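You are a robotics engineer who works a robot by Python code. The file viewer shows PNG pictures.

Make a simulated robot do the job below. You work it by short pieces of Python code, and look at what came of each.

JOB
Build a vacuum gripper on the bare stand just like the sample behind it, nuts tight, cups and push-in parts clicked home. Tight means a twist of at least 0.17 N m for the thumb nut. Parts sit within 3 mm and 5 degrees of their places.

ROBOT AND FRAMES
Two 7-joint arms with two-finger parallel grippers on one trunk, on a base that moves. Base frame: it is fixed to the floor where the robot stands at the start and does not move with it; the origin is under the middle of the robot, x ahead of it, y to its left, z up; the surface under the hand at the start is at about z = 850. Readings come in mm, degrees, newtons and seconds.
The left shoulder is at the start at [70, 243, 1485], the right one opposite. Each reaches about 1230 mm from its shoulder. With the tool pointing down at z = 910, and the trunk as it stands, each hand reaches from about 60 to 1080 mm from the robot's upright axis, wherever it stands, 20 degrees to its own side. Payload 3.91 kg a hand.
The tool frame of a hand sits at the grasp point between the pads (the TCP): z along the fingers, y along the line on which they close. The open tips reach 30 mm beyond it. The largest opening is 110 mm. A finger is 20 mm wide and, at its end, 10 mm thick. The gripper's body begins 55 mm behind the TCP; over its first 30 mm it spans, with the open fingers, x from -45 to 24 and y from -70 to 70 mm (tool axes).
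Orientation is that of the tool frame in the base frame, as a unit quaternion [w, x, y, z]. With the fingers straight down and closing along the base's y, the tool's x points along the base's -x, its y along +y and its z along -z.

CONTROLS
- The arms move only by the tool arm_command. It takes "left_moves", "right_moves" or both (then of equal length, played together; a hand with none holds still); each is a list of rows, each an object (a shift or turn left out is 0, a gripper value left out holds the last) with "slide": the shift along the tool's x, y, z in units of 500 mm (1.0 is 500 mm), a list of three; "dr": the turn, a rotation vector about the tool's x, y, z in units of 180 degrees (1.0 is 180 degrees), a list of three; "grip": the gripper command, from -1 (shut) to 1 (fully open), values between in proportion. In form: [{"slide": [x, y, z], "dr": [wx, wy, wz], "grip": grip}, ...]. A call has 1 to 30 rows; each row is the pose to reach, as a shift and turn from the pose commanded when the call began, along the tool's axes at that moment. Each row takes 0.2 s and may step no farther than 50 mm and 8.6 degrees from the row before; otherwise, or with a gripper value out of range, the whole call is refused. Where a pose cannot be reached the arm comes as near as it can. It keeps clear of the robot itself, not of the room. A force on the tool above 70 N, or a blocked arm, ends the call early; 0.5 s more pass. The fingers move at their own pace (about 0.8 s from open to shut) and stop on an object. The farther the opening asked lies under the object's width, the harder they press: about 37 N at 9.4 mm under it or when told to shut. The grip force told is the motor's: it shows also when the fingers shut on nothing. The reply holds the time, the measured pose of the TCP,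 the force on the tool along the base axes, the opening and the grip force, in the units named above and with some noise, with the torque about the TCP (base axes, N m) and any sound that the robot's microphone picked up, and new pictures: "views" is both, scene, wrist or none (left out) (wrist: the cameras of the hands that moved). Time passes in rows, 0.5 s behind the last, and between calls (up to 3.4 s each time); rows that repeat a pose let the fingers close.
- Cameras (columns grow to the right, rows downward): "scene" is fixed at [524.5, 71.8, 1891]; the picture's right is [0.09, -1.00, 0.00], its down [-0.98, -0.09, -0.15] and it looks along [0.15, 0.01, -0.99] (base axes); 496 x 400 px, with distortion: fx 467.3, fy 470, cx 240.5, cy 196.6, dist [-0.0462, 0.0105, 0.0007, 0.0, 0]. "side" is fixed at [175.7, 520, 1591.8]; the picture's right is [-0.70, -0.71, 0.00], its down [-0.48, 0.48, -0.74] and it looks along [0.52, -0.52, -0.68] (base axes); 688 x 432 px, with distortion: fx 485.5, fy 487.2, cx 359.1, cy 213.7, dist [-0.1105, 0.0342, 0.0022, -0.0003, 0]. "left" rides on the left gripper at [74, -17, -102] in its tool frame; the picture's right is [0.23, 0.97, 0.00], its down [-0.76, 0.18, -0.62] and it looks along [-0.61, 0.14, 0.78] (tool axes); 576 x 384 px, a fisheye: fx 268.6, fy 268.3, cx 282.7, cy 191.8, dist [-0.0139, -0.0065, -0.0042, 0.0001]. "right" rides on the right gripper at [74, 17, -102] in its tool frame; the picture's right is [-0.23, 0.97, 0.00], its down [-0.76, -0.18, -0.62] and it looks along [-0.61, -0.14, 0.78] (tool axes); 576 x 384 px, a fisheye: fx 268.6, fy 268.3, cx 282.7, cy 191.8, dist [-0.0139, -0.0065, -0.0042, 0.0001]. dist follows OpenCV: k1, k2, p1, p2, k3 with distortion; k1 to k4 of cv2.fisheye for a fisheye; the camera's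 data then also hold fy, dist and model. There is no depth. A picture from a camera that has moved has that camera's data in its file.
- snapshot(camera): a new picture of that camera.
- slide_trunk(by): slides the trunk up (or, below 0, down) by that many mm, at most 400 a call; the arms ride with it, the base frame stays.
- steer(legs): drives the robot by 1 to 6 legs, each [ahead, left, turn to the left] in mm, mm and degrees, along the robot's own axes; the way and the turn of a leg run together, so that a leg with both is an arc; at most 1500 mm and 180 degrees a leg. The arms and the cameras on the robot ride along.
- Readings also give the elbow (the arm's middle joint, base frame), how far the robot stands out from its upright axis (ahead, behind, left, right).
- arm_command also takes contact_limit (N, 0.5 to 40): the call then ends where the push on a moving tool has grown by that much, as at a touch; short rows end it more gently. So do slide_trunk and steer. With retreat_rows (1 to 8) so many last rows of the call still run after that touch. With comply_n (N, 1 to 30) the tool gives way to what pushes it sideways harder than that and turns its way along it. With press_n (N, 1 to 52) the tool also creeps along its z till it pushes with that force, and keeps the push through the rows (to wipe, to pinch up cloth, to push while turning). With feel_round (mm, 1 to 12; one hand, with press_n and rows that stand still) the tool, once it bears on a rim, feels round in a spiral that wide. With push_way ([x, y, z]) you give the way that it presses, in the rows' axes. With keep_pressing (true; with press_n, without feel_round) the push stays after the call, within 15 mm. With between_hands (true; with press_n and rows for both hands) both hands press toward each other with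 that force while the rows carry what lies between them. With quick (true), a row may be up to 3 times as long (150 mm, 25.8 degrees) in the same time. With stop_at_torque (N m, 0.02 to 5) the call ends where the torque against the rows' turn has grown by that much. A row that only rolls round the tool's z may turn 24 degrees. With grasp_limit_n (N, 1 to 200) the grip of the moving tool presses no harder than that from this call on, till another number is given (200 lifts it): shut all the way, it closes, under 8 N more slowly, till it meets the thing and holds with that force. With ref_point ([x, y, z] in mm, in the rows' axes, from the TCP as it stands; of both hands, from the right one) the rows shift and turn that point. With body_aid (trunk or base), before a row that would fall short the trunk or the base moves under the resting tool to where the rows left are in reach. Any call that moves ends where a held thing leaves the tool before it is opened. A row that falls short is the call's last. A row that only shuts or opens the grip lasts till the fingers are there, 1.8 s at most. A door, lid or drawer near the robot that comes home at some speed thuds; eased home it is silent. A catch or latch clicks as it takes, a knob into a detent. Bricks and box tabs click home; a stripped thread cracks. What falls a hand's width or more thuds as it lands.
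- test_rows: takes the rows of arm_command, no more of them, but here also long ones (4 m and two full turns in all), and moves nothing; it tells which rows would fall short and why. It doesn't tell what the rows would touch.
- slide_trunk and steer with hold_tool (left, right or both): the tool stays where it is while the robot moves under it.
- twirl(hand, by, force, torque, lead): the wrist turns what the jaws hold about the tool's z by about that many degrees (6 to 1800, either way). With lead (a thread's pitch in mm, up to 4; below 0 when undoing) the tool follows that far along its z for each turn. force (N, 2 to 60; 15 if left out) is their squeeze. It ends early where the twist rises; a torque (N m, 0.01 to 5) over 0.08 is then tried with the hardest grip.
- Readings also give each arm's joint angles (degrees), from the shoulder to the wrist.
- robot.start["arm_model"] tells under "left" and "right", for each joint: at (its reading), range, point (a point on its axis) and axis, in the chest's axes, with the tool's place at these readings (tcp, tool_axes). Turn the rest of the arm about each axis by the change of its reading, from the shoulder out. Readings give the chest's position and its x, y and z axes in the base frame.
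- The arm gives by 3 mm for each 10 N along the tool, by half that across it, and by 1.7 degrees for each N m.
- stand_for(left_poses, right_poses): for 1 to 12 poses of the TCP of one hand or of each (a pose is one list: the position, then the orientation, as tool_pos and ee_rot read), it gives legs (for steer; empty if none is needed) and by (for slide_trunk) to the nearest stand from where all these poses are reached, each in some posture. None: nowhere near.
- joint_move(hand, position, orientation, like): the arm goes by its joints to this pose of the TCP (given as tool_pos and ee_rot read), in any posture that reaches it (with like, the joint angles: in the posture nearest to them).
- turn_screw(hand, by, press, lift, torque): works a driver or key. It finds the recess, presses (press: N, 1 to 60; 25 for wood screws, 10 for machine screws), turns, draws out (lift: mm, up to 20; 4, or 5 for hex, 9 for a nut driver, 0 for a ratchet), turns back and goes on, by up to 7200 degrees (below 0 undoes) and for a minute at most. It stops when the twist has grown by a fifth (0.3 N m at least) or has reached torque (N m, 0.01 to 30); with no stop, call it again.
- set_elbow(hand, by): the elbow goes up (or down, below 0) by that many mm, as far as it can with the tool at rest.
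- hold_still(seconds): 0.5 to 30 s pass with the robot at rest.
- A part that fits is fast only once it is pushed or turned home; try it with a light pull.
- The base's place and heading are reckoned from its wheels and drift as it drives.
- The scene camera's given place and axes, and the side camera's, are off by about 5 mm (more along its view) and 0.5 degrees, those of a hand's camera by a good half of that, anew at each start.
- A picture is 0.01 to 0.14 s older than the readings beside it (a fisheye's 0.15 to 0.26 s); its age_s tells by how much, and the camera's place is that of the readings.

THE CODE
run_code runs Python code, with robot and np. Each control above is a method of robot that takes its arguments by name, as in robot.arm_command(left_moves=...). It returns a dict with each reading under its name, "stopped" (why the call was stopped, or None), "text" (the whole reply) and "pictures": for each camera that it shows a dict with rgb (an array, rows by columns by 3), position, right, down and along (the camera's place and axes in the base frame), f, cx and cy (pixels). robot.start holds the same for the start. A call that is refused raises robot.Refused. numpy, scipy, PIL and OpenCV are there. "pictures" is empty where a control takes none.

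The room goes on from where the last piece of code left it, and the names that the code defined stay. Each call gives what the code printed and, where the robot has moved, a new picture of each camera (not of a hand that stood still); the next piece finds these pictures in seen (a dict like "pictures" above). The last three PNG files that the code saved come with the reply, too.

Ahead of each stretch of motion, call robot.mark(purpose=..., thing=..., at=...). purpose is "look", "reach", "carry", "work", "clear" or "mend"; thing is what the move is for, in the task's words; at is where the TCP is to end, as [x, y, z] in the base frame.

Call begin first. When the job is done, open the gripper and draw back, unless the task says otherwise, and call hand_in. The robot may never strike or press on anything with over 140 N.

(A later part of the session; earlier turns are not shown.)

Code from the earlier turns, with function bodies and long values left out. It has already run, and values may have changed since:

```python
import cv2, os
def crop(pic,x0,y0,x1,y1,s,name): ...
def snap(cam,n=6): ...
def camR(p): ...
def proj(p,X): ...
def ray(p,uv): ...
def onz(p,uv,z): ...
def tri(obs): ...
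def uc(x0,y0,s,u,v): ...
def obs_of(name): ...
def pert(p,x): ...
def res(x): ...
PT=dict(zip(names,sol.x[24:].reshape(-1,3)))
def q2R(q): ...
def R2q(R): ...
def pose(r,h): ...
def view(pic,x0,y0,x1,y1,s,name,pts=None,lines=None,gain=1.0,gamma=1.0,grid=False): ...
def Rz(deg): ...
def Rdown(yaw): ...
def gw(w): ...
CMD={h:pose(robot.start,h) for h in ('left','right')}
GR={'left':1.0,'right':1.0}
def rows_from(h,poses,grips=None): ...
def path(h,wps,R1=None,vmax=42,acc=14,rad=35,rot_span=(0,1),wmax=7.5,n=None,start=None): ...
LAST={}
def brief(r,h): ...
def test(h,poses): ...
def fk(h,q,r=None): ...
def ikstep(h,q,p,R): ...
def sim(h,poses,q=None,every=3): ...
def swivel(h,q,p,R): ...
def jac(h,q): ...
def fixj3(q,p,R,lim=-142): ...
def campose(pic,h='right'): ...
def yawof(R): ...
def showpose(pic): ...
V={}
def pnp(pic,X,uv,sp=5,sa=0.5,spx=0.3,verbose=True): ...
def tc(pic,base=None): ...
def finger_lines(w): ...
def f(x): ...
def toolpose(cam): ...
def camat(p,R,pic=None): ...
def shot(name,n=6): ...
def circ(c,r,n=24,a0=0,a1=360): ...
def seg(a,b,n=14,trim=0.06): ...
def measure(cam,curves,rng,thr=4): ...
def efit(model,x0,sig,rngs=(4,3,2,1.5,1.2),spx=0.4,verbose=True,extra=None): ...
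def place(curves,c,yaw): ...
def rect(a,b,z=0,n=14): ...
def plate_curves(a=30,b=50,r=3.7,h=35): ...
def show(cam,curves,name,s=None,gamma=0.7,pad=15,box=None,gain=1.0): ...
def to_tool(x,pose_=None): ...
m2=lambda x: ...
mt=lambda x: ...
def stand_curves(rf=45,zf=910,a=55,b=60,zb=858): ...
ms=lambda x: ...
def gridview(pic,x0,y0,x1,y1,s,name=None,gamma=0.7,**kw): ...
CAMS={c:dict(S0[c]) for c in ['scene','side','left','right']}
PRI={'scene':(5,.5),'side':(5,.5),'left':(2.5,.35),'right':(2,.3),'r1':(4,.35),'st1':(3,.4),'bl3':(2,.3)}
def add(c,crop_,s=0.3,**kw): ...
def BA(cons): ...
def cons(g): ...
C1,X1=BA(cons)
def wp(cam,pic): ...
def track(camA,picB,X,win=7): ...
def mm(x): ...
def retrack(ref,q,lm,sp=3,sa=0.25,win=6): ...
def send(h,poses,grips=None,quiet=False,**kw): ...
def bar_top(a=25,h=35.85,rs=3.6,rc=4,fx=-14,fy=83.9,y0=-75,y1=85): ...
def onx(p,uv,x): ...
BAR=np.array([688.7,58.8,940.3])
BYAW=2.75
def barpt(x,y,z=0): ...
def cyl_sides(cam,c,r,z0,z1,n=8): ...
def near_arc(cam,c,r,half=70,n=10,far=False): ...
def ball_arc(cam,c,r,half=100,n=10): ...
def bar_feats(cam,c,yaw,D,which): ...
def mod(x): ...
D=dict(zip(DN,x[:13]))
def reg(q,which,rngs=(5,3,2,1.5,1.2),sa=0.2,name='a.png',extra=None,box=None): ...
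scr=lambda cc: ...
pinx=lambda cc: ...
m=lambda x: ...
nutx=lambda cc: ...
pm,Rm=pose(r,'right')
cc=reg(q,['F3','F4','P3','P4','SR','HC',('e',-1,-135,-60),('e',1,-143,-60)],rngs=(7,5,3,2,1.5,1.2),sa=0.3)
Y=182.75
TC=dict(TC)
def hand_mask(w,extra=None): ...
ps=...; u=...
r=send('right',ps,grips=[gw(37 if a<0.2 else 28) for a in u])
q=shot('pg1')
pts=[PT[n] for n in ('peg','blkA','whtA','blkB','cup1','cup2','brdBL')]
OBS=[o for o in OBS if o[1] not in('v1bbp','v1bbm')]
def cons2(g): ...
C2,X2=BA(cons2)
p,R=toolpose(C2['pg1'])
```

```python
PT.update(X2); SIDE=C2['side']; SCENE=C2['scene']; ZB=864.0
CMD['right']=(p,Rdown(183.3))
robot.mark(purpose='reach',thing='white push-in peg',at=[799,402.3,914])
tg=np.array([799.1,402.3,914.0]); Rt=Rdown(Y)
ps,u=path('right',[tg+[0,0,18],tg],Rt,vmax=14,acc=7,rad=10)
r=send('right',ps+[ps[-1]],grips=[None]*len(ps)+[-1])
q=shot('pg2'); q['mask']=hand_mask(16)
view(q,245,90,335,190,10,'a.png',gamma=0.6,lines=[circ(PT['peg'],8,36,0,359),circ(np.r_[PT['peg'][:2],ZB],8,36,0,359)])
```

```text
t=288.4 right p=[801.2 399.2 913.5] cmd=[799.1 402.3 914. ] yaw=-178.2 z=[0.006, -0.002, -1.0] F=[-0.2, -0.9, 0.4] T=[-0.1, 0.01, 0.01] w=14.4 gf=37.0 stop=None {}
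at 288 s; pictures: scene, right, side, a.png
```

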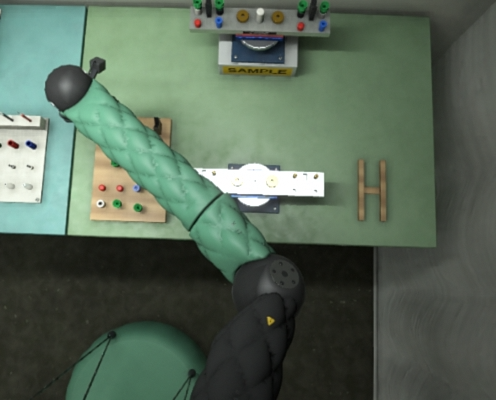

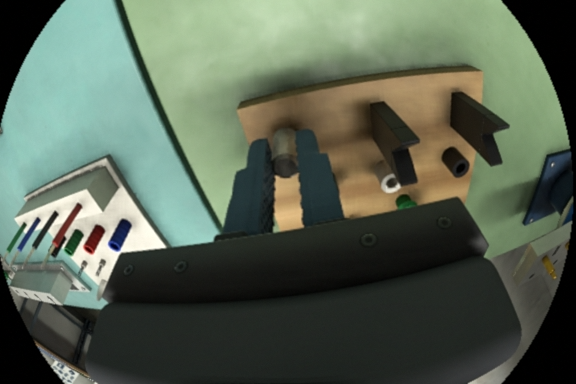

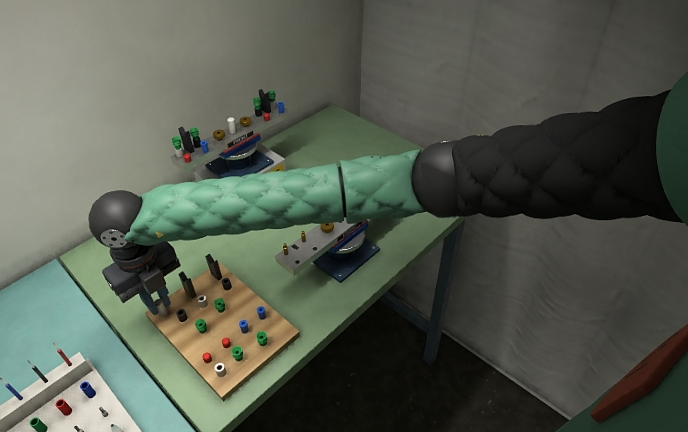

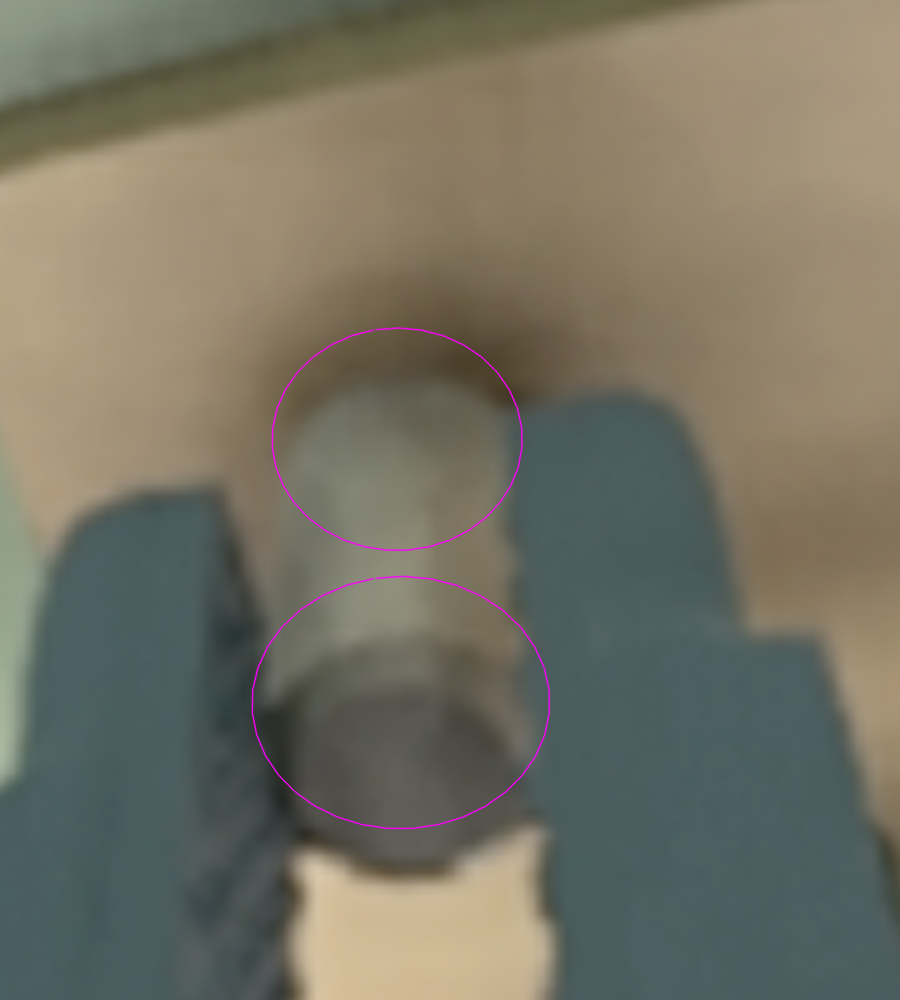

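```python
GEO={'peg':dict(R=7.5,H=32.4,Rt=6.6,rh=0),'sp':dict(R=8,H=18,Rt=8,rh=4.1),'red':dict(R=7,H=12.4,Rt=6.4,rh=0),'blu':dict(R=6.3,H=22.7,Rt=7,rh=3),
     'cup':dict(R=6.5,H=25,Rt=10,rh=0),'nut':dict(R=12,H=17,Rt=11.69,rh=3.39),'vb':dict(a=12,b=4.8,H=52)}
PARTS={n:dict(t=t,c=np.r_[PT[n][:2],ZB],on='board') for n,t in dict(peg='peg',blkA='sp',blkB='sp',whtA='sp',whtB='sp',red1='red',red2='red',blu1='blu',blu2='blu',cup1='cup',cup2='cup',cup3='cup',cup4='cup').items()}
for v in ('v1','v2'): PARTS[v]=dict(t='vb',c=np.r_[(sum(PT[v+s] for s in ('btp','btm','ftp','ftm'))/4)[:2],ZB],yaw=2.9,on='board')
PARTS['nutL']=dict(t='nut',c=barpt(0.5,36),on='bar'); PARTS['nutR']=dict(t='nut',c=barpt(0.3,-36),on='bar')
def part_curves(cam,P_,G=None):
    g=G or GEO[P_['t']]; c=np.asarray(P_['c'],float); H=g['H']; up=np.array([0,0,H])
    if P_['t']=='vb':
        R=Rz(P_['yaw']); a,b=g['a'],g['b']; W=lambda x,y,z:c+R@np.array([x,y,z]); l=R.T@(cam['position']-c); out=[]
        for sx in (1,-1):
            out.append(seg(W(sx*a,b,H),W(sx*a,-b,H),5,0.15))
            if l[0]*sx>a: out.append(seg(W(sx*a,b,0),W(sx*a,-b,0),5,0.15))
            for sy in (1,-1):
                if (l[0]*sx>a)!=(l[1]*sy>b): out.append(seg(W(sx*a,sy*b,0),W(sx*a,sy*b,H),12,0.08))
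        for sy in (1,-1):
            if l[1]*sy>b: out.append(seg(W(a,sy*b,0),W(-a,sy*b,0),7,0.1))
        return out
    t=P_['t']; out=[]
    if t in('sp','blu','nut'): out+=[circ(c+up,g['Rt'],22),circ(c+up,g['rh'],14)]
    if t=='cup': out+=[circ(c+up,g['Rt'],26)]
    if t in('peg','red'): out+=[near_arc(cam,c+up-[0,0,0.4],g['Rt']+0.4,70,10,far=True)]
    if t in('peg','red','sp','blu'): out+=cyl_sides(cam,c,g['R'],c[2]+1,c[2]+H-(6 if t=='blu' else 2),6)
    if t!='nut': out.append(near_arc(cam,c,g['R'],70,10))
    return out
def occluded(cam,X,skip=()):
    o=np.asarray(cam['position']); d=o-X; d/=np.linalg.norm(d,axis=1)[:,None]
    S=X[:,None]+d[:,None]*np.arange(2.5,75,1.5)[None,:,None]; hid=np.zeros(len(X),bool)
    occ=[P_ for n,P_ in PARTS.items() if P_['on']!='hand' and n not in skip]
    for P_ in occ:
        g=GEO[P_['t']]; l=S-P_['c']; zz=(l[...,2]>0)&(l[...,2]<g['H']-0.3)
        if P_['t']=='vb':
            l=l@Rz(P_['yaw']); ins=zz&(np.abs(l[...,0])<g['a']-.2)&(np.abs(l[...,1])<g['b']-.2)
        else:
            rr=np.hypot(l[...,0],l[...,1]); Rr=np.where(l[...,2]>9,9.5,6.3) if P_['t']=='cup' else g['R']-0.3
            ins=zz&(rr<Rr)
        hid|=ins.any(1)
    for y in (D['fy1'],D['fy2'],-D['fy2'],-D['fy1']):
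        l=S-barpt(D['px'],y); hid|=((l[...,2]>0)&(l[...,2]<25)&(np.hypot(l[...,0],l[...,1])<np.where(l[...,2]<18,3.4,2.2))).any(1)
    return hid
_measure=measure
def measure(cam,curves,rng,thr=4):
    E,N,w=_measure(cam,curves,rng,thr)
    if cam.get('occ'): w=w*~occluded(cam,np.vstack(curves))
    return E,N,w
def inview(cam,c,m=10):
    u=proj(cam,c)[0]; return -m<u[0]<576+m and -m<u[1]<260 and (np.asarray(c)-cam['position'])@cam['along']>0
def board_curves(cam,names):
    out=[]
    for n in names: out+=part_curves(cam,PARTS[n])
    K=[np.r_[PT[k][:2],ZB] for k in ('brdBL','brdBR','brdFR','brdFL')]
    for i in range(4): out.append(seg(K[i],K[(i+1)%4],22,0.03))
    return out
def coarse(q,curves,span=6):
    """shift of the camera in x,y that lays most model edges on picture edges"""
    g=cv2.GaussianBlur(q['rgb'].astype(np.float32),(0,0),1.2); gx=cv2.Sobel(g,cv2.CV_32F,1,0)/8; gy=cv2.Sobel(g,cv2.CV_32F,0,1)/8
    X=np.vstack(curves); N=[]
    for c in curves:
        t=np.gradient(proj(q,c),axis=0); t/=np.linalg.norm(t,axis=1)[:,None]+1e-9; N.append(np.stack([t[:,1],-t[:,0]],1))
    N=np.vstack(N); keep=~occluded(q,X); X=X[keep]; N=N[keep]; best=(-1,None)
    for dz in (-2,0,2):
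      for dx in np.arange(-span,span+.1,0.75):
        for dy in np.arange(-span,span+.1,0.75):
            uv=proj(q,X-[dx,dy,dz]); i=np.clip(uv[:,1].round().astype(int),0,383); j=np.clip(uv[:,0].round().astype(int),0,575)
            s=np.minimum(np.linalg.norm(gx[i,j]*N[:,:1]+gy[i,j]*N[:,1:],axis=1),12)[q['mask'][i,j]==0].sum()
            if s>best[0]: best=(s,np.array([dx,dy,dz]))
    return best[1]
def register(q,cf,sa=0.25,name='a.png',box=None,gamma=0.75,span=6):
    q['occ']=True; s0=coarse(q,cf(q),span); q0=dict(q); q0['position']=q['position']+s0
    cv=cf(q0)
    x=efit(lambda x:[(pert(q0,x),cv)],np.zeros(6),[3,3,3,sa,sa,0.7],rngs=(3,2,1.5,1.2))
    cc=pert(q0,x); p,R=toolpose(cc); print('tool',p,'yaw %.2f'%(yawof(R)%360),'tilt',(R[:2,2]*57.3),'minus cmd',p-CMD['right'][0])
    if name: view(cc,*(box or (100,0,520,240)),3,name,lines=cv,gamma=gamma)
    return cc
def reg_board(q,skip=(),**kw):
    names=[n for n,P_ in PARTS.items() if P_['on']=='board' and n not in skip and inview(q,P_['c'])]
    return register(q,lambda cam:board_curves(cam,names),**kw)
cc=reg_board(V['pg2'],skip=['peg'])
p,R=toolpose(cc); print('peg base in tool',to_tool(PARTS['peg']['c'],(p,R)))
cc['occ']=False; cc['mask']=hand_mask(15)
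m=lambda x:[(cc,part_curves(cc,dict(t='peg',c=np.r_[x,ZB])))]
x=efit(m,PARTS['peg']['c'][:2],[2,2],rngs=(2,1.5)); show(cc,m(x)[0][1],'b.png',gamma=0.6); print(to_tool(np.r_[x,ZB],(p,R)))
```

```text
fit [ 0.3  -0.94 -1.95 -0.23  0.17 -0.62] sd [0.24 0.26 0.25 0.09 0.09 0.05] n 222 / 574 rms 0.39
tool [800.74 403.26 910.22] yaw 182.13 tilt [-0.17 -0.23] minus cmd [ 1.64  0.96 -3.78]
peg base in tool [-1.52  0.7  46.23]
fit [798.65 403.52] sd [0.12 0.24] n 13 / 32 rms 0.32
b.png box (255, 113, 313, 192) s 11
[-1.93 -0.51 46.22]
at 288 s; pictures: a.png, b.png
```

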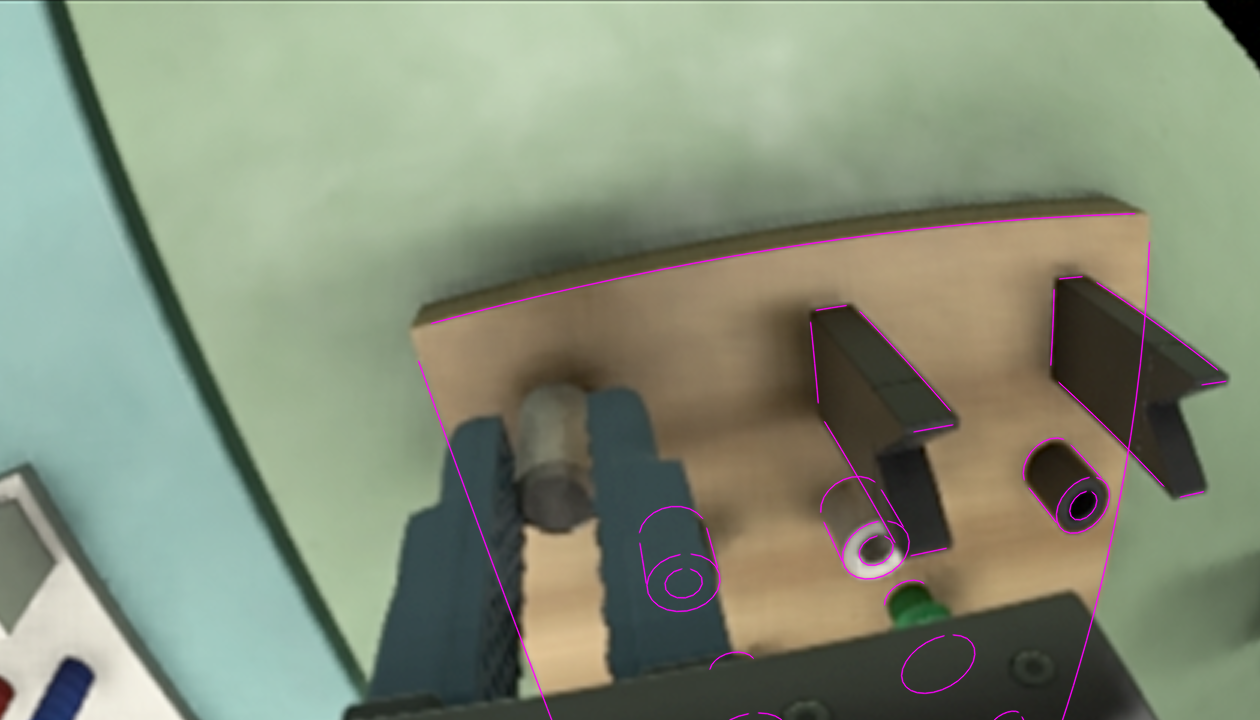

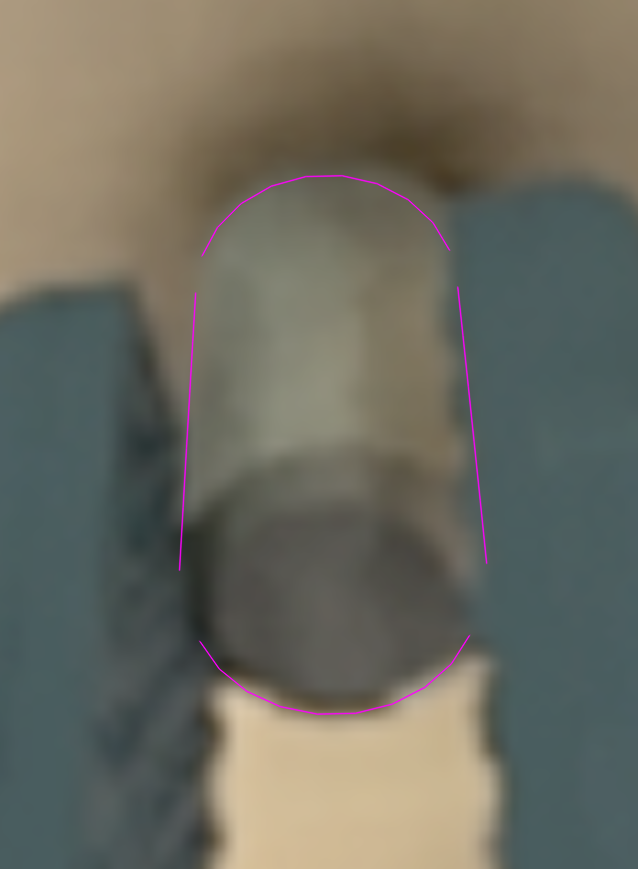

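```python
CMD['right']=CMD['right']  # keep the commanded heading
c1=reg_board(V['pg1'],name=None)
HELD=np.array([-1.55,-0.2,46.2]); PARTS['peg']['on']='hand'
CMD['right']=(p,Rdown(182.4))
robot.mark(purpose='carry',thing='white push-in peg',at=[687.2,58.8,986.5])
Rt=Rdown(Y); e=barpt(0,0,19)-Rt@HELD
ps,u=path('right',[p+[0,0,30],p+[-25,-70,128],e+[0,0,30],e],Rt,vmax=38,acc=9,rad=[12,60,26])
r=send('right',ps)
```

```text
fit [ 0.63  1.46 -0.7  -0.12  0.25  0.56] sd [0.27 0.31 0.23 0.09 0.09 0.05] n 293 / 768 rms 0.38
tool [795.55 399.26 947.61] yaw 183.30 tilt [-0.25 -0.12] minus cmd [-3.55 -3.04 33.61]
t=292.1 right p=[ 686.5   55.4 1006.7] cmd=[ 690.26   58.67 1005.5 ] yaw=-177.6 z=[0.008, 0.0, -1.0] F=[-0.1, 0.1, -0.8] T=[0.0, 0.0, 0.02] w=14.4 gf=36.7 stop=None {}
at 292 s; pictures: scene, right, side
```

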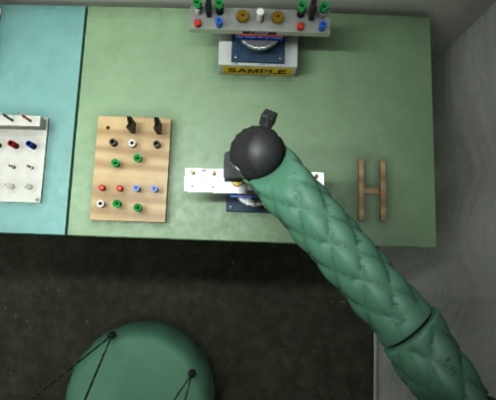

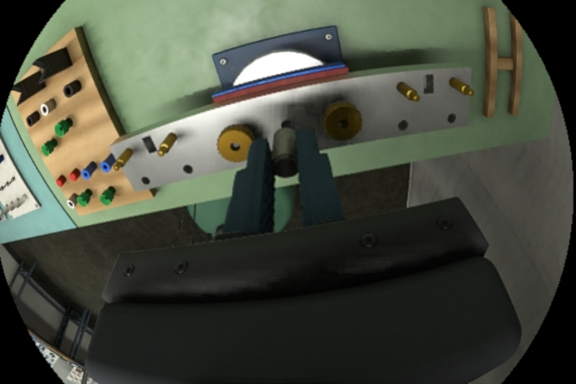

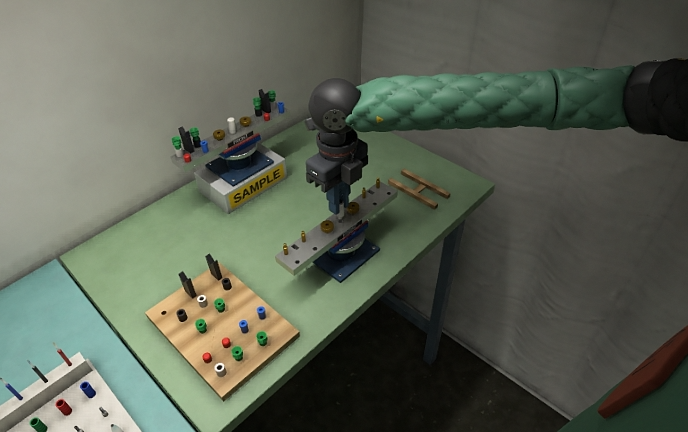

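```python
def bar_curves(cam,skip=()):
    used={P_.get('slot') for P_ in PARTS.values() if P_['on']=='bar'}
    w=[]
    for i,y in zip('1234',(128,84,-84,-128)):
        if 'F'+i not in used and 'F'+i not in skip and inview(cam,barpt(-16,y)): w.append('F'+i)
        if 'P'+i not in used and 'P'+i not in skip and inview(cam,barpt(14,y)): w.append('P'+i)
    for s,y in (('L',106),('R',-106)):
        if 'S'+s not in used and 'S'+s not in skip and inview(cam,barpt(14,y)): w.append('S'+s)
    if 'HC' not in used and 'HC' not in skip: w.append('HC')
    out=bar_feats(cam,BAR,BYAW,D,w+['EL','ER',('e',1,-144,144),('e',-1,-144,144)])
    for n,P_ in PARTS.items():
        if P_['on']=='bar' and inview(cam,P_['c']) and n not in skip: out+=part_curves(cam,P_)
    return out
def held_hull(H_,g,stem=12):
    R_=max(g.get('R',0),g.get('Rt',0),g.get('a',0))+0.5
    return [np.vstack([circ(H_,R_),circ(H_-[0,0,g['H']],R_)]),np.vstack([circ(H_,4.5),circ(H_+[0,0,stem],4.5)])]
def reg_bar(q,skip=(),**kw): return register(q,lambda cam:bar_curves(cam,skip),**kw)
q=shot('pg3'); q['mask']=hand_mask(15,held_hull(HELD,GEO['peg']))
cc=reg_bar(q,box=(40,0,540,240))
p,R=toolpose(cc); print('base',p+R@HELD,'target',barpt(0,0))
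view(cc,250,85,320,185,10,'b.png',gamma=0.6,lines=[circ(barpt(0,0),4.08,24,0,359),circ(p+R@HELD,7.5,24,0,359),circ(p+R@(HELD+[0,0,10]),4,24,0,359)])
view(snap('side',6),305,185,375,255,12,'c.png',gamma=0.6)
```

```text
fit [-0.67  0.02  0.3  -0.23 -0.32 -0.09] sd [0.27 0.21 0.14 0.05 0.09 0.02] n 452 / 520 rms 0.22
tool [ 689.44   60.63 1005.33] yaw 182.66 tilt [ 0.32 -0.23] minus cmd [-0.82  1.96 -0.17]
base [688.13  60.58 959.13] target [688.7  58.8 940.3]
at 292 s; pictures: a.png, b.png, c.png
```

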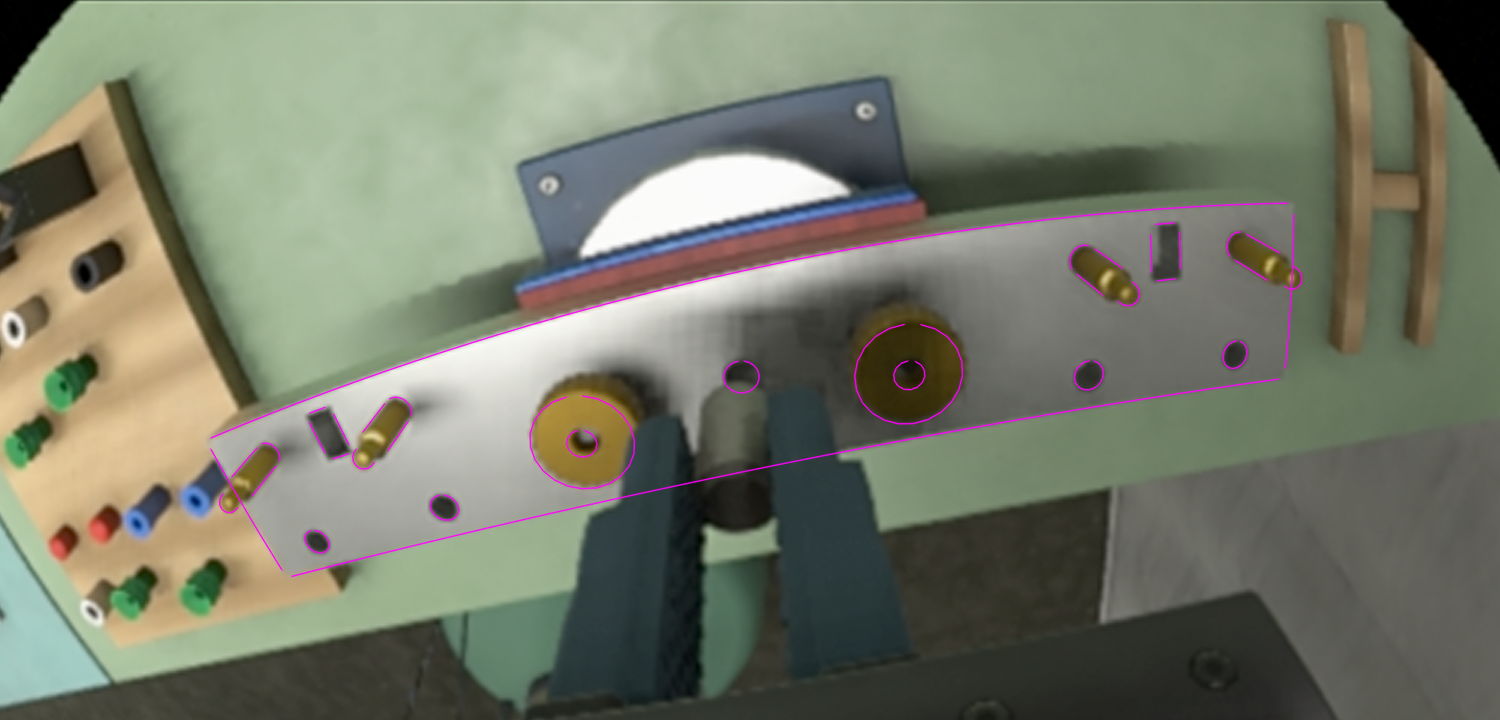

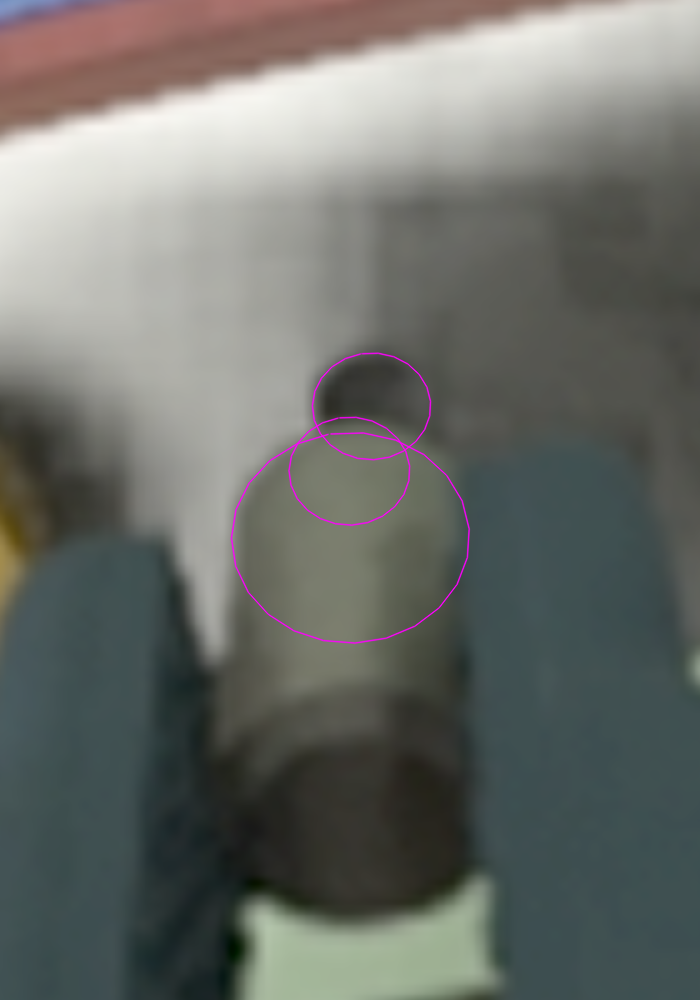

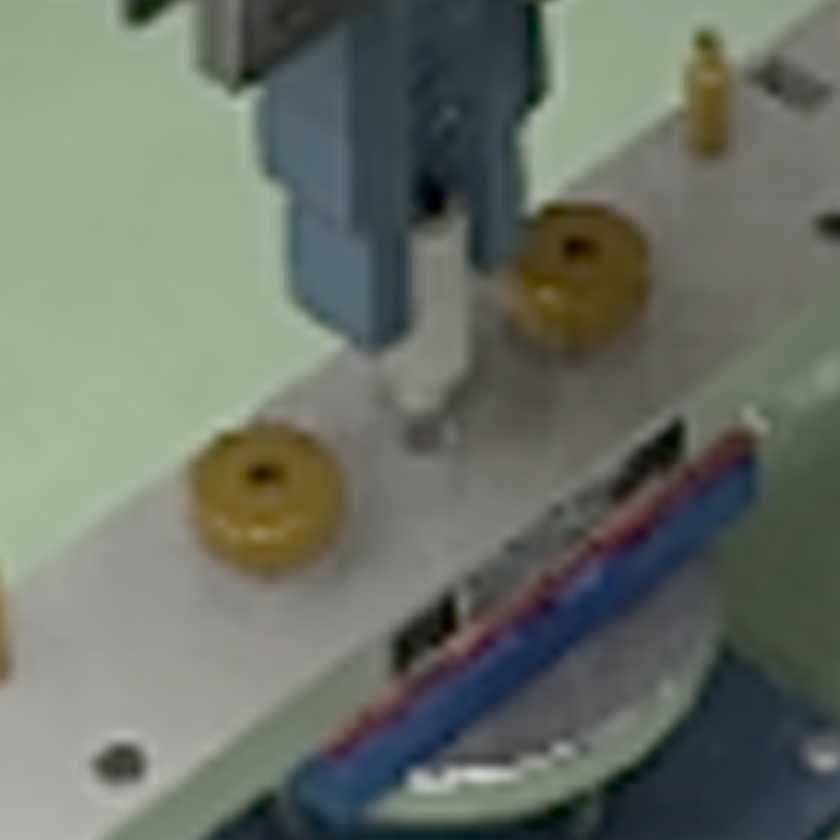

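```python
CMD['right']=(p,R)
robot.mark(purpose='carry',thing='white push-in peg',at=[690,58.9,986.5])
Rt=Rdown(Y); tg=barpt(0,0,12)-Rt@HELD
r=send('right',[(tg+[0,0,3],Rt),(tg,Rt)],contact_limit=5)
q=shot('pg4'); q['mask']=hand_mask(15,held_hull(HELD,GEO['peg']))
cc=reg_bar(q,name=None,span=3)
p,R=toolpose(cc); print('base',p+R@HELD,'target',barpt(0,0))
```

```text
t=292.8 right p=[ 687.7   50.7 1000. ] cmd=[690.26  58.67 998.5 ] yaw=-177.6 z=[-0.002, 0.004, -1.0] F=[0.4, 0.3, -0.2] T=[-0.01, 0.0, 0.0] w=14.4 gf=36.6 stop=None {}
fit [ 0.81 -1.07  0.55  0.16  0.21 -0.05] sd [0.25 0.21 0.14 0.05 0.09 0.02] n 438 / 520 rms 0.22
tool [ 690.7    57.96 1001.36] yaw 182.70 tilt [-0.21  0.16] minus cmd [ 0.44 -0.71  2.86]
base [688.98  58.22 955.16] target [688.7  58.8 940.3]
at 293 s; pictures: scene, right, side
```

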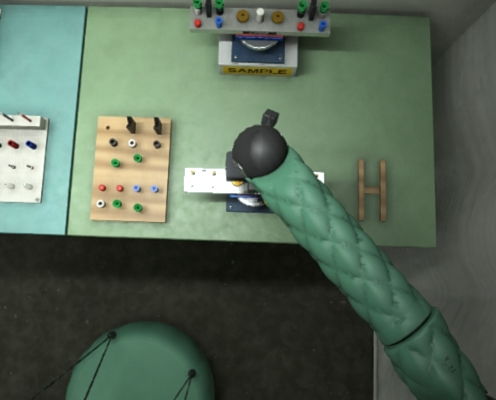

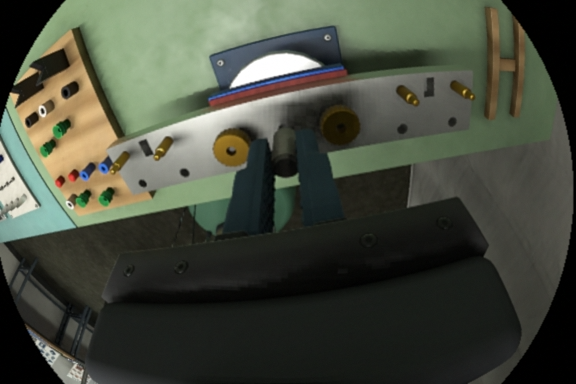

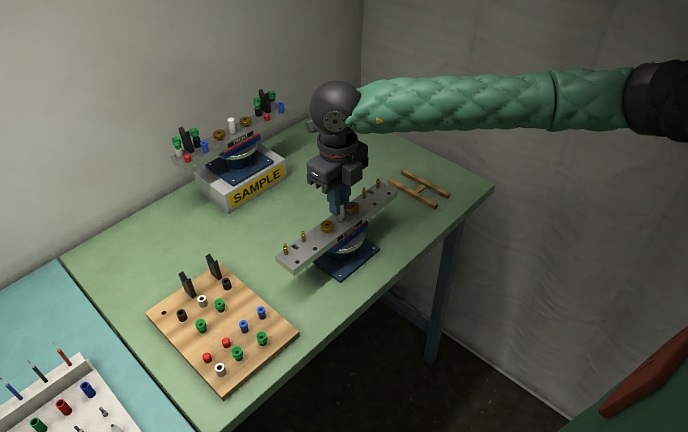

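```python
q=shot('pg4'); q['mask']=hand_mask(15,held_hull(HELD,GEO['peg']))
cc=reg_bar(q,name=None,span=3)
p,R=toolpose(cc); print('base',p+R@HELD,'target',barpt(0,0))
```

```text
fit [ 0.8  -1.09  0.55  0.16  0.2  -0.06] sd [0.25 0.21 0.14 0.05 0.09 0.02] n 436 / 520 rms 0.22
tool [ 690.7    57.96 1001.36] yaw 182.69 tilt [-0.2   0.16] minus cmd [ 0.44 -0.72  2.86]
base [688.98  58.22 955.16] target [688.7  58.8 940.3]
at 293 s; pictures: none, as the robot has not moved
```

```python
robot.mark(purpose='work',thing='white push-in peg',at=[690.3,58.7,986.5])
r=send('right',[CMD['right']]*2,press_n=25,feel_round=2)
q=shot('pg5'); q['mask']=hand_mask(15,held_hull(HELD,GEO['peg']))
cc=reg_bar(q,name=None,span=4)
p,R=toolpose(cc); print('base',p+R@HELD,'target',barpt(0,0))
view(cc,250,85,320,185,10,'b.png',gamma=0.6,lines=[circ(barpt(0,0),7.5,24,0,359),circ(barpt(0,0,32.4),7,24,0,359)])
```

```text
t=295.4 right p=[688.6  53.4 987.9] cmd=[690.26  58.67 986.3 ] yaw=-177.7 z=[-0.0, 0.004, -1.0] F=[-2.7, 1.5, 2.2] T=[0.06, -0.01, -0.03] w=14.3 gf=36.6 stop=stopped in row 2 (right hand): it sank and bears again, or is held from two sides; the commanded pose is now the measured one {'heard': 'snap'}
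   | the right tool went since the first touch: [-0.4, 0.4, -0.8]
   | heard: snap
fit [ 0.28 -1.38 -1.75  0.12  0.22 -0.12] sd [0.21 0.19 0.13 0.04 0.08 0.02] n 421 / 520 rms 0.20
tool [690.66  58.92 986.87] yaw 182.63 tilt [-0.22  0.12] minus cmd [0.4  0.25 0.57]
base [688.92  59.15 940.68] target [688.7  58.8 940.3]
at 295 s; pictures: scene, right, side, b.png
```

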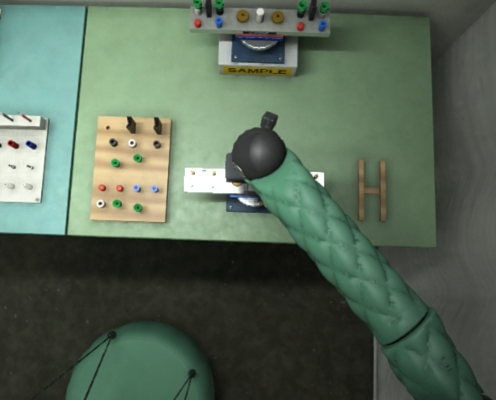

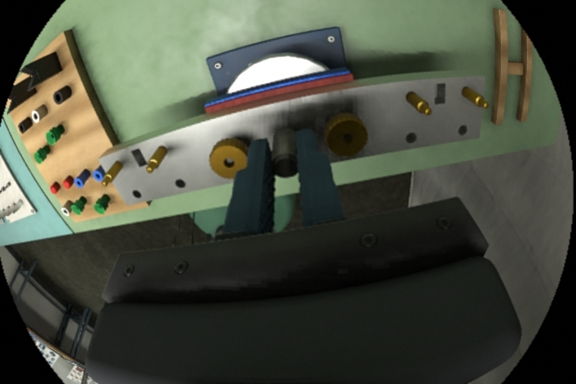

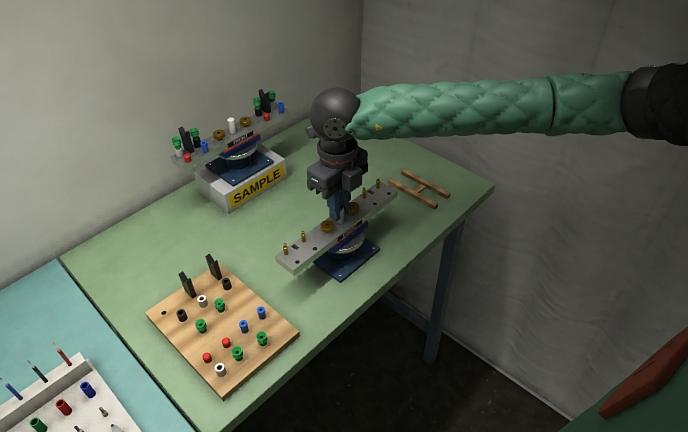

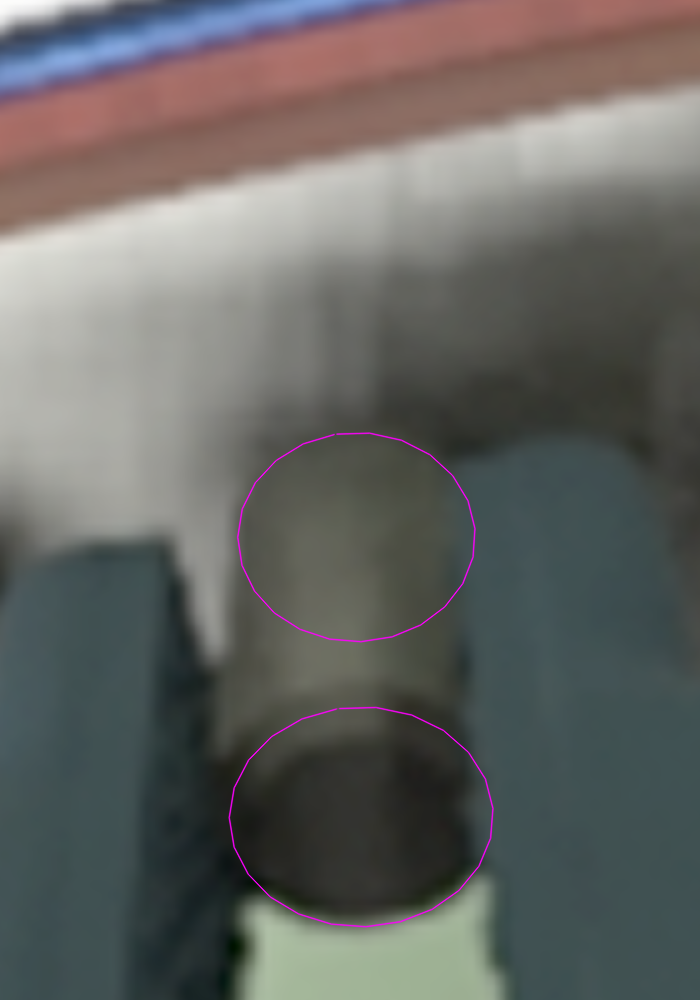

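```python
CMD['right']=(p,R)
def pull(thing,lim=4.5,n=8,step=0.7):
    p,R=CMD['right']; robot.mark(purpose='work',thing=thing+' (light pull)',at=list(map(float,p)))
    r=send('right',[(p+[0,0,step*(i+1)],R) for i in range(n)],contact_limit=lim)
    print(r['stopped'])
    return r
r=pull('white push-in peg')
q=shot('pg6'); q['mask']=hand_mask(15,held_hull(HELD,GEO['peg']))
cc=reg_bar(q,name=None,span=4)
p,R=toolpose(cc); print('base',p+R@HELD,'target',barpt(0,0))
```

```text
t=296.9 right p=[688.4  53.4 987.9] cmd=[690.66  58.92 986.87] yaw=-177.7 z=[0.002, 0.006, -1.0] F=[-1.7, 1.3, -0.9] T=[0.02, 0.0, 0.0] w=14.3 gf=36.7 stop=stopped in row 5 (right hand): the force on the tool changed by as much as was asked; the commanded pose now lies on the row's line, as far along as the tool got {}
stopped in row 5 (right hand): the force on the tool changed by as much as was asked; the commanded pose now lies on the row's line, as far along as the tool got
fit [-0.25 -0.75  0.22  0.06 -0.18 -0.03] sd [0.21 0.19 0.13 0.04 0.08 0.02] n 420 / 520 rms 0.20
tool [690.49  58.83 986.87] yaw 182.60 tilt [-0.04  0.18] minus cmd [-0.17 -0.09  0.  ]
base [688.89  59.1  940.67] target [688.7  58.8 940.3]
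at 297 s; pictures: scene, side
```

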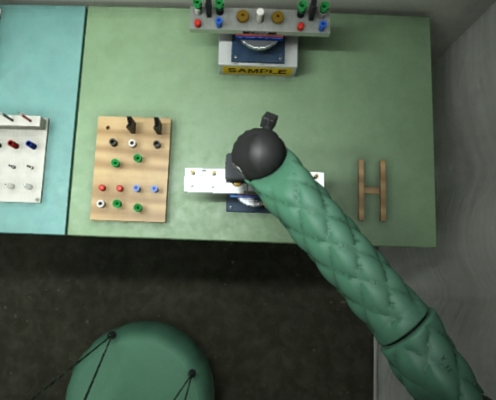

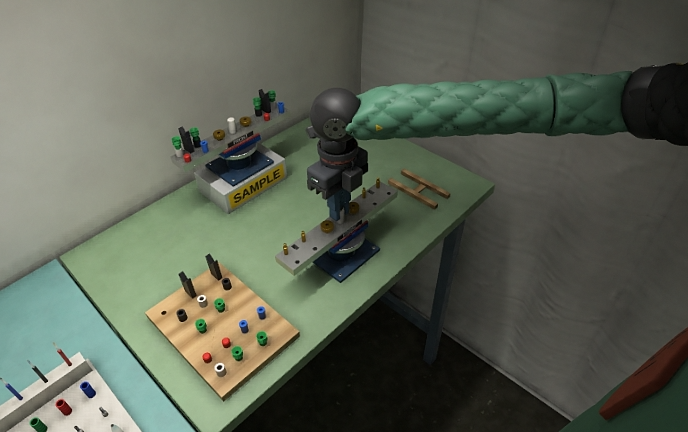

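```python
CMD['right']=(p,R); PARTS['peg'].update(on='bar',c=barpt(0,0),slot='HC')
NAME={'blu':'blue push-in fitting','red':'red push-in plug','sp':'spacer sleeve','cup':'suction cup','vb':'black V-block','peg':'white push-in peg'}
def release(name,w):
    p,R=CMD['right']; robot.mark(purpose='clear',thing=NAME[PARTS[name]['t']],at=list(map(float,p+[0,0,40])))
    return send('right',[(p,R)],grips=[gw(w)],quiet=True)
def goto_pick(name,w,yaw,tip_h,ztrav=1022,gap=9,up=22):
    P_=PARTS[name]; g=GEO[P_['t']]; p,R=CMD['right']; c=P_['c']
    robot.mark(purpose='reach',thing=NAME[P_['t']],at=[float(c[0]),float(c[1]),ZB+tip_h+30])
    e=np.array([c[0],c[1],ZB+g['H']+gap+30]); zt=max(ztrav,p[2]+up+8)
    d=np.r_[(e-p)[:2],0]; d/=np.linalg.norm(d)
    ps,u=path('right',[np.r_[p[:2],zt],np.r_[e[:2],max(e[2]+50,zt-12)],e],Rdown(yaw),vmax=40,acc=12,rad=[max(8,zt-p[2]-up),48],rot_span=(0.12,0.85))
    w0=(GR['right']+1)*55
    r=send('right',ps,grips=[gw(w0 if a<0.2 else w) for a in u])
    q=shot(name+'_h'); q['mask']=hand_mask(w); cc=reg_board(q)
    return cc
release('peg',22)
cc=goto_pick('blu2',26,Y,9,ztrav=1020,up=20); print(LAST['r']['right_elbow'],LAST['r']['right_joint angles'])
show(cc,part_curves(cc,PARTS['blu2']),'b.png',gamma=0.7)
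```

```text
t=300.1 right p=[664.5 270.9 929.7] cmd=[665.23 276.4  925.7 ] yaw=-177.6 z=[-0.0, 0.006, -1.0] F=[-0.5, -0.5, 0.5] T=[0.0, 0.05, -0.01] w=26.5 gf=0.2 stop=None {}
fit [ 0.51 -0.12  0.1  -0.16  0.02 -0.1 ] sd [0.2  0.17 0.12 0.06 0.05 0.03] n 413 / 586 rms 0.36
tool [664.23 275.38 927.79] yaw 182.65 tilt [-0.02 -0.16] minus cmd [-1.   -1.02  2.09]
[367.4, -141.7, 1146.8] [39.2, 36.5, -65.1, 103.9, -130.1, 89.5, 55.6]
b.png box (255, 100, 308, 163) s 12
at 300 s; pictures: scene, right, side, a.png, b.png
```

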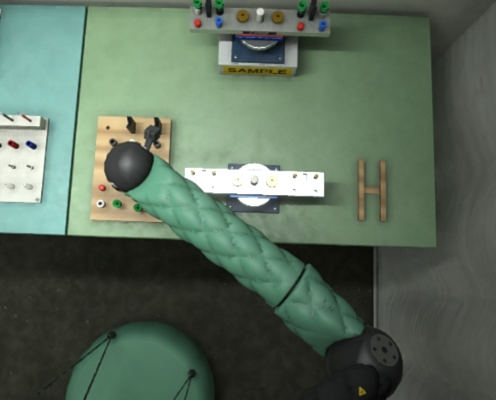

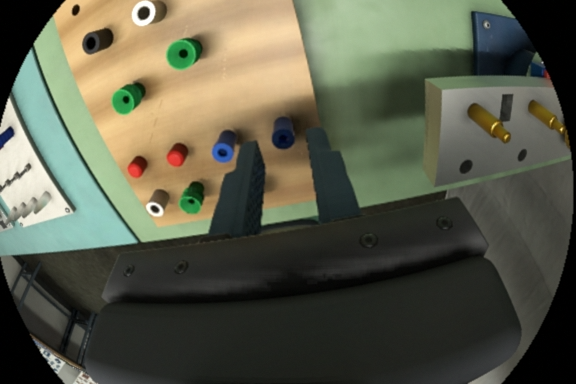

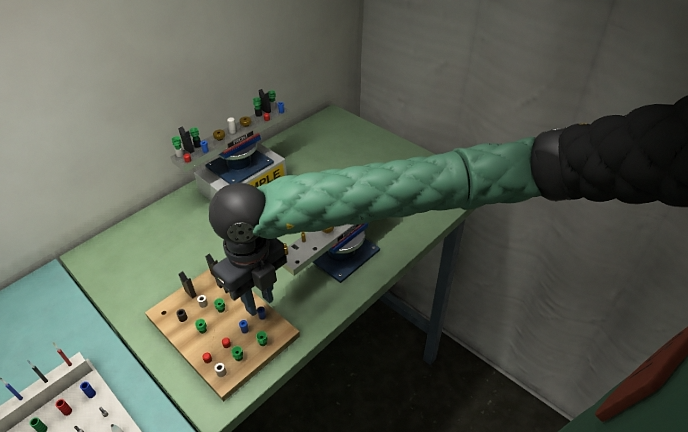

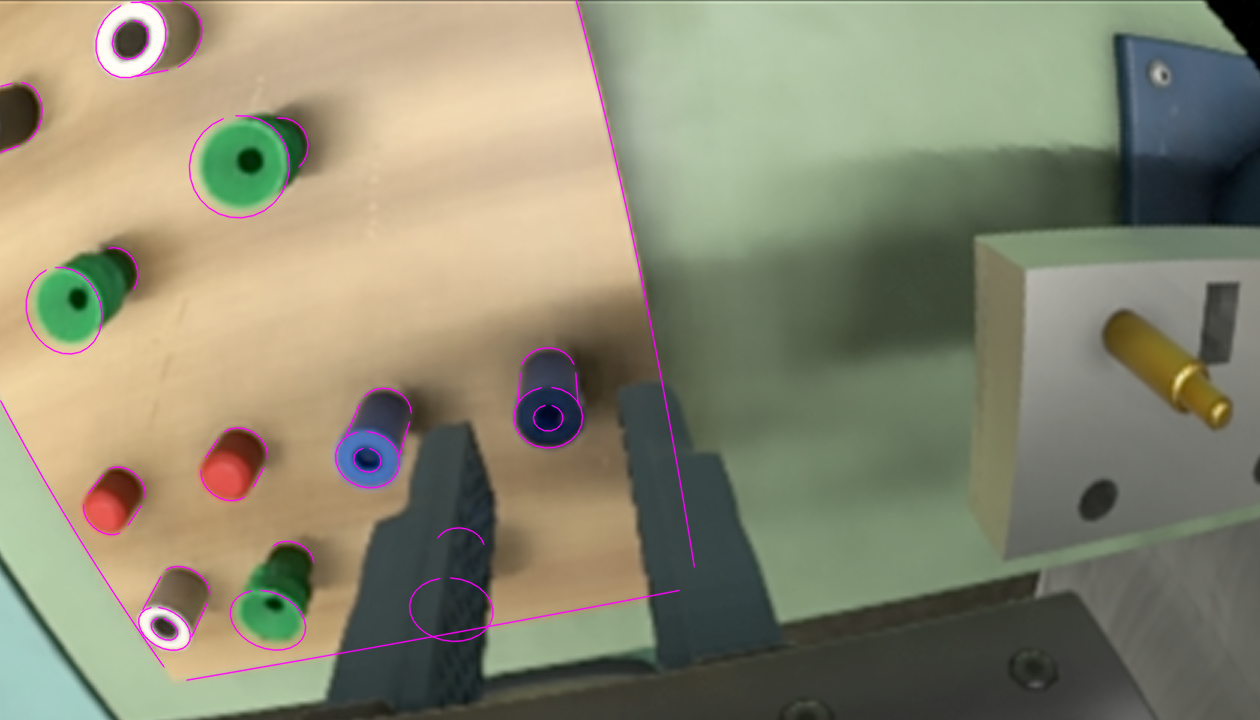

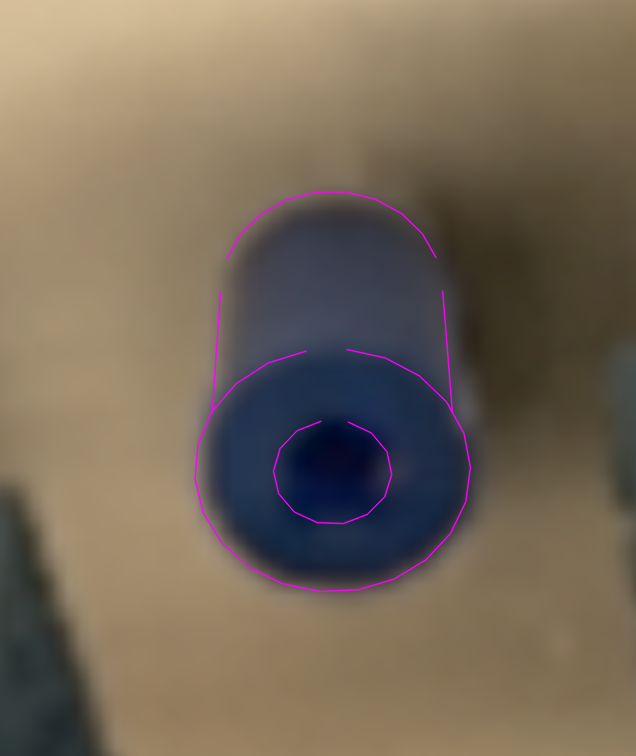

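```python
cc_h=cc
keys=[('sp','R'),('sp','H'),('sp','rh'),('red','R'),('red','H'),('blu','R'),('blu','H'),('blu','Rt'),('blu','rh'),('cup','R'),('cup','H'),('cup','Rt'),('vb','a'),('vb','b'),('vb','H')]
pn=[n for n,P_ in PARTS.items() if P_['on']=='board']
nb1=dict(C2['nB1']); nb1['rgb']=V['nB1']['rgb']; nb1['mask']=hand_mask(37); nb1['occ']=True
c2=reg_board(V['pg2'],name=None)
c3=reg_bar(V['pg3'],name=None,skip=['peg'])
views=[cc_h,c1,c2,nb1,c3]; vn=[[n for n in pn if inview(c,PARTS[n]['c'])] for c in views]
import copy
def unpack(x):
    G=copy.deepcopy(GEO)
    for (t,k_),v in zip(keys,x): G[t][k_]=v
    G['sp']['Rt']=G['sp']['R']; G['red']['Rt']=G['red']['R']-0.6
    o=len(keys); PP={n:dict(PARTS[n],c=np.r_[x[o+2*i:o+2*i+2],ZB]) for i,n in enumerate(pn)}
    o+=2*len(pn); PP['v1']['yaw'],PP['v2']['yaw']=x[o:o+2]
    return G,PP,x[o+2:].reshape(-1,6)
def mod(x):
    G,PP,cx=unpack(x); out=[]
    for c,ns,d in zip(views,vn,cx):
        cv=[]
        for n in ns: cv+=part_curves(c,PP[n],G[PP[n]['t']])
        out.append((pert(c,d),cv+board_curves(c,[])))
    return out
x0=np.r_[[GEO[t][k_] for t,k_ in keys],np.array([PARTS[n]['c'][:2] for n in pn]).ravel(),2.9,2.9,np.zeros(6*len(views))]
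sg=np.r_[np.ones(len(keys)),np.ones(2*len(pn))*0.7,1,1,np.tile([2,2,2,.25,.25,.4],len(views))]
import time; t0=time.time()
x=efit(mod,x0,sg,rngs=(2.5,1.5),verbose=False); print(time.time()-t0)
G,PP,cx=unpack(x); print(cx)
for t in G: print(t,{a:round(float(b),2) for a,b in G[t].items()})
for n in pn: print(n,PP[n]['c'][:2],(PP[n]['c']-PARTS[n]['c'])[:2],PP[n].get('yaw',''))
o=mod(x); view(o[0][0],70,0,320,230,5,'a.png',lines=o[0][1],gamma=0.75); view(o[1][0],330,50,480,210,7,'b.png',lines=o[1][1],gamma=0.6)
```

```text
fit [ 0.3  -0.94 -1.95 -0.23  0.17 -0.62] sd [0.24 0.26 0.25 0.09 0.09 0.05] n 222 / 574 rms 0.39
tool [800.74 403.26 910.22] yaw 182.13 tilt [-0.17 -0.23] minus cmd [135.51 126.86 -15.48]
fit [-0.67  0.02  0.3  -0.23 -0.32 -0.09] sd [0.27 0.21 0.14 0.05 0.09 0.02] n 446 / 500 rms 0.23
tool [ 689.44   60.64 1005.34] yaw 182.66 tilt [ 0.32 -0.23] minus cmd [  24.2  -215.77   79.64]
42.2849862575531
[[ 0.08 -0.92 -1.16  0.35  0.03  0.09]
 [-1.02  0.55 -0.07 -0.19 -0.31 -0.02]
 [-0.96  0.63  0.47 -0.12 -0.38  0.1 ]
 [-1.15  0.79 -0.06 -0.17 -0.43  0.16]
 [-0.99 -0.43 -1.1   0.05 -0.13  0.11]]
peg {'R': 7.5, 'H': 32.4, 'Rt': 6.6, 'rh': 0.0}
sp {'R': 7.84, 'H': 17.33, 'Rt': 7.84, 'rh': 4.18}
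red {'R': 6.68, 'H': 12.22, 'Rt': 6.08, 'rh': 0.0}
blu {'R': 6.13, 'H': 21.52, 'Rt': 7.04, 'rh': 2.72}
cup {'R': 6.16, 'H': 22.2, 'Rt': 8.79, 'rh': 0.0}
nut {'R': 12.0, 'H': 17.0, 'Rt': 11.69, 'rh': 3.39}
vb {'a': 12.44, 'b': 4.78, 'H': 52.05}
blkA [763.15 382.29] [-0.46  0.2 ] 
blkB [766.81 283.  ] [-0.36 -0.16] 
whtA [763.98 338.23] [-0.12 -0.11] 
whtB [622.8  392.16] [-0.13 -0.18] 
red1 [659.04 395.5 ] [0.05 0.19] 
red2 [661.08 355.7 ] [0.05 0.03] 
blu1 [663.16 315.78] [-0.04 -0.17] 
blu2 [665.17 276.03] [-0.06 -0.38] 
cup1 [715.6  369.85] [ 0.08 -0.3 ] 
cup2 [730.53 320.98] [-0.1  -0.24] 
cup3 [625.57 355.15] [-0.33 -0.16] 
cup4 [620.72 307.96] [-0.07 -0.36] 
v1 [802.37 342.7 ] [-0.08  0.4 ] 2.639894379387175
v2 [805.3  282.96] [0.04 0.37] 2.1099221542442193
at 300 s; pictures: a.png, b.png
```

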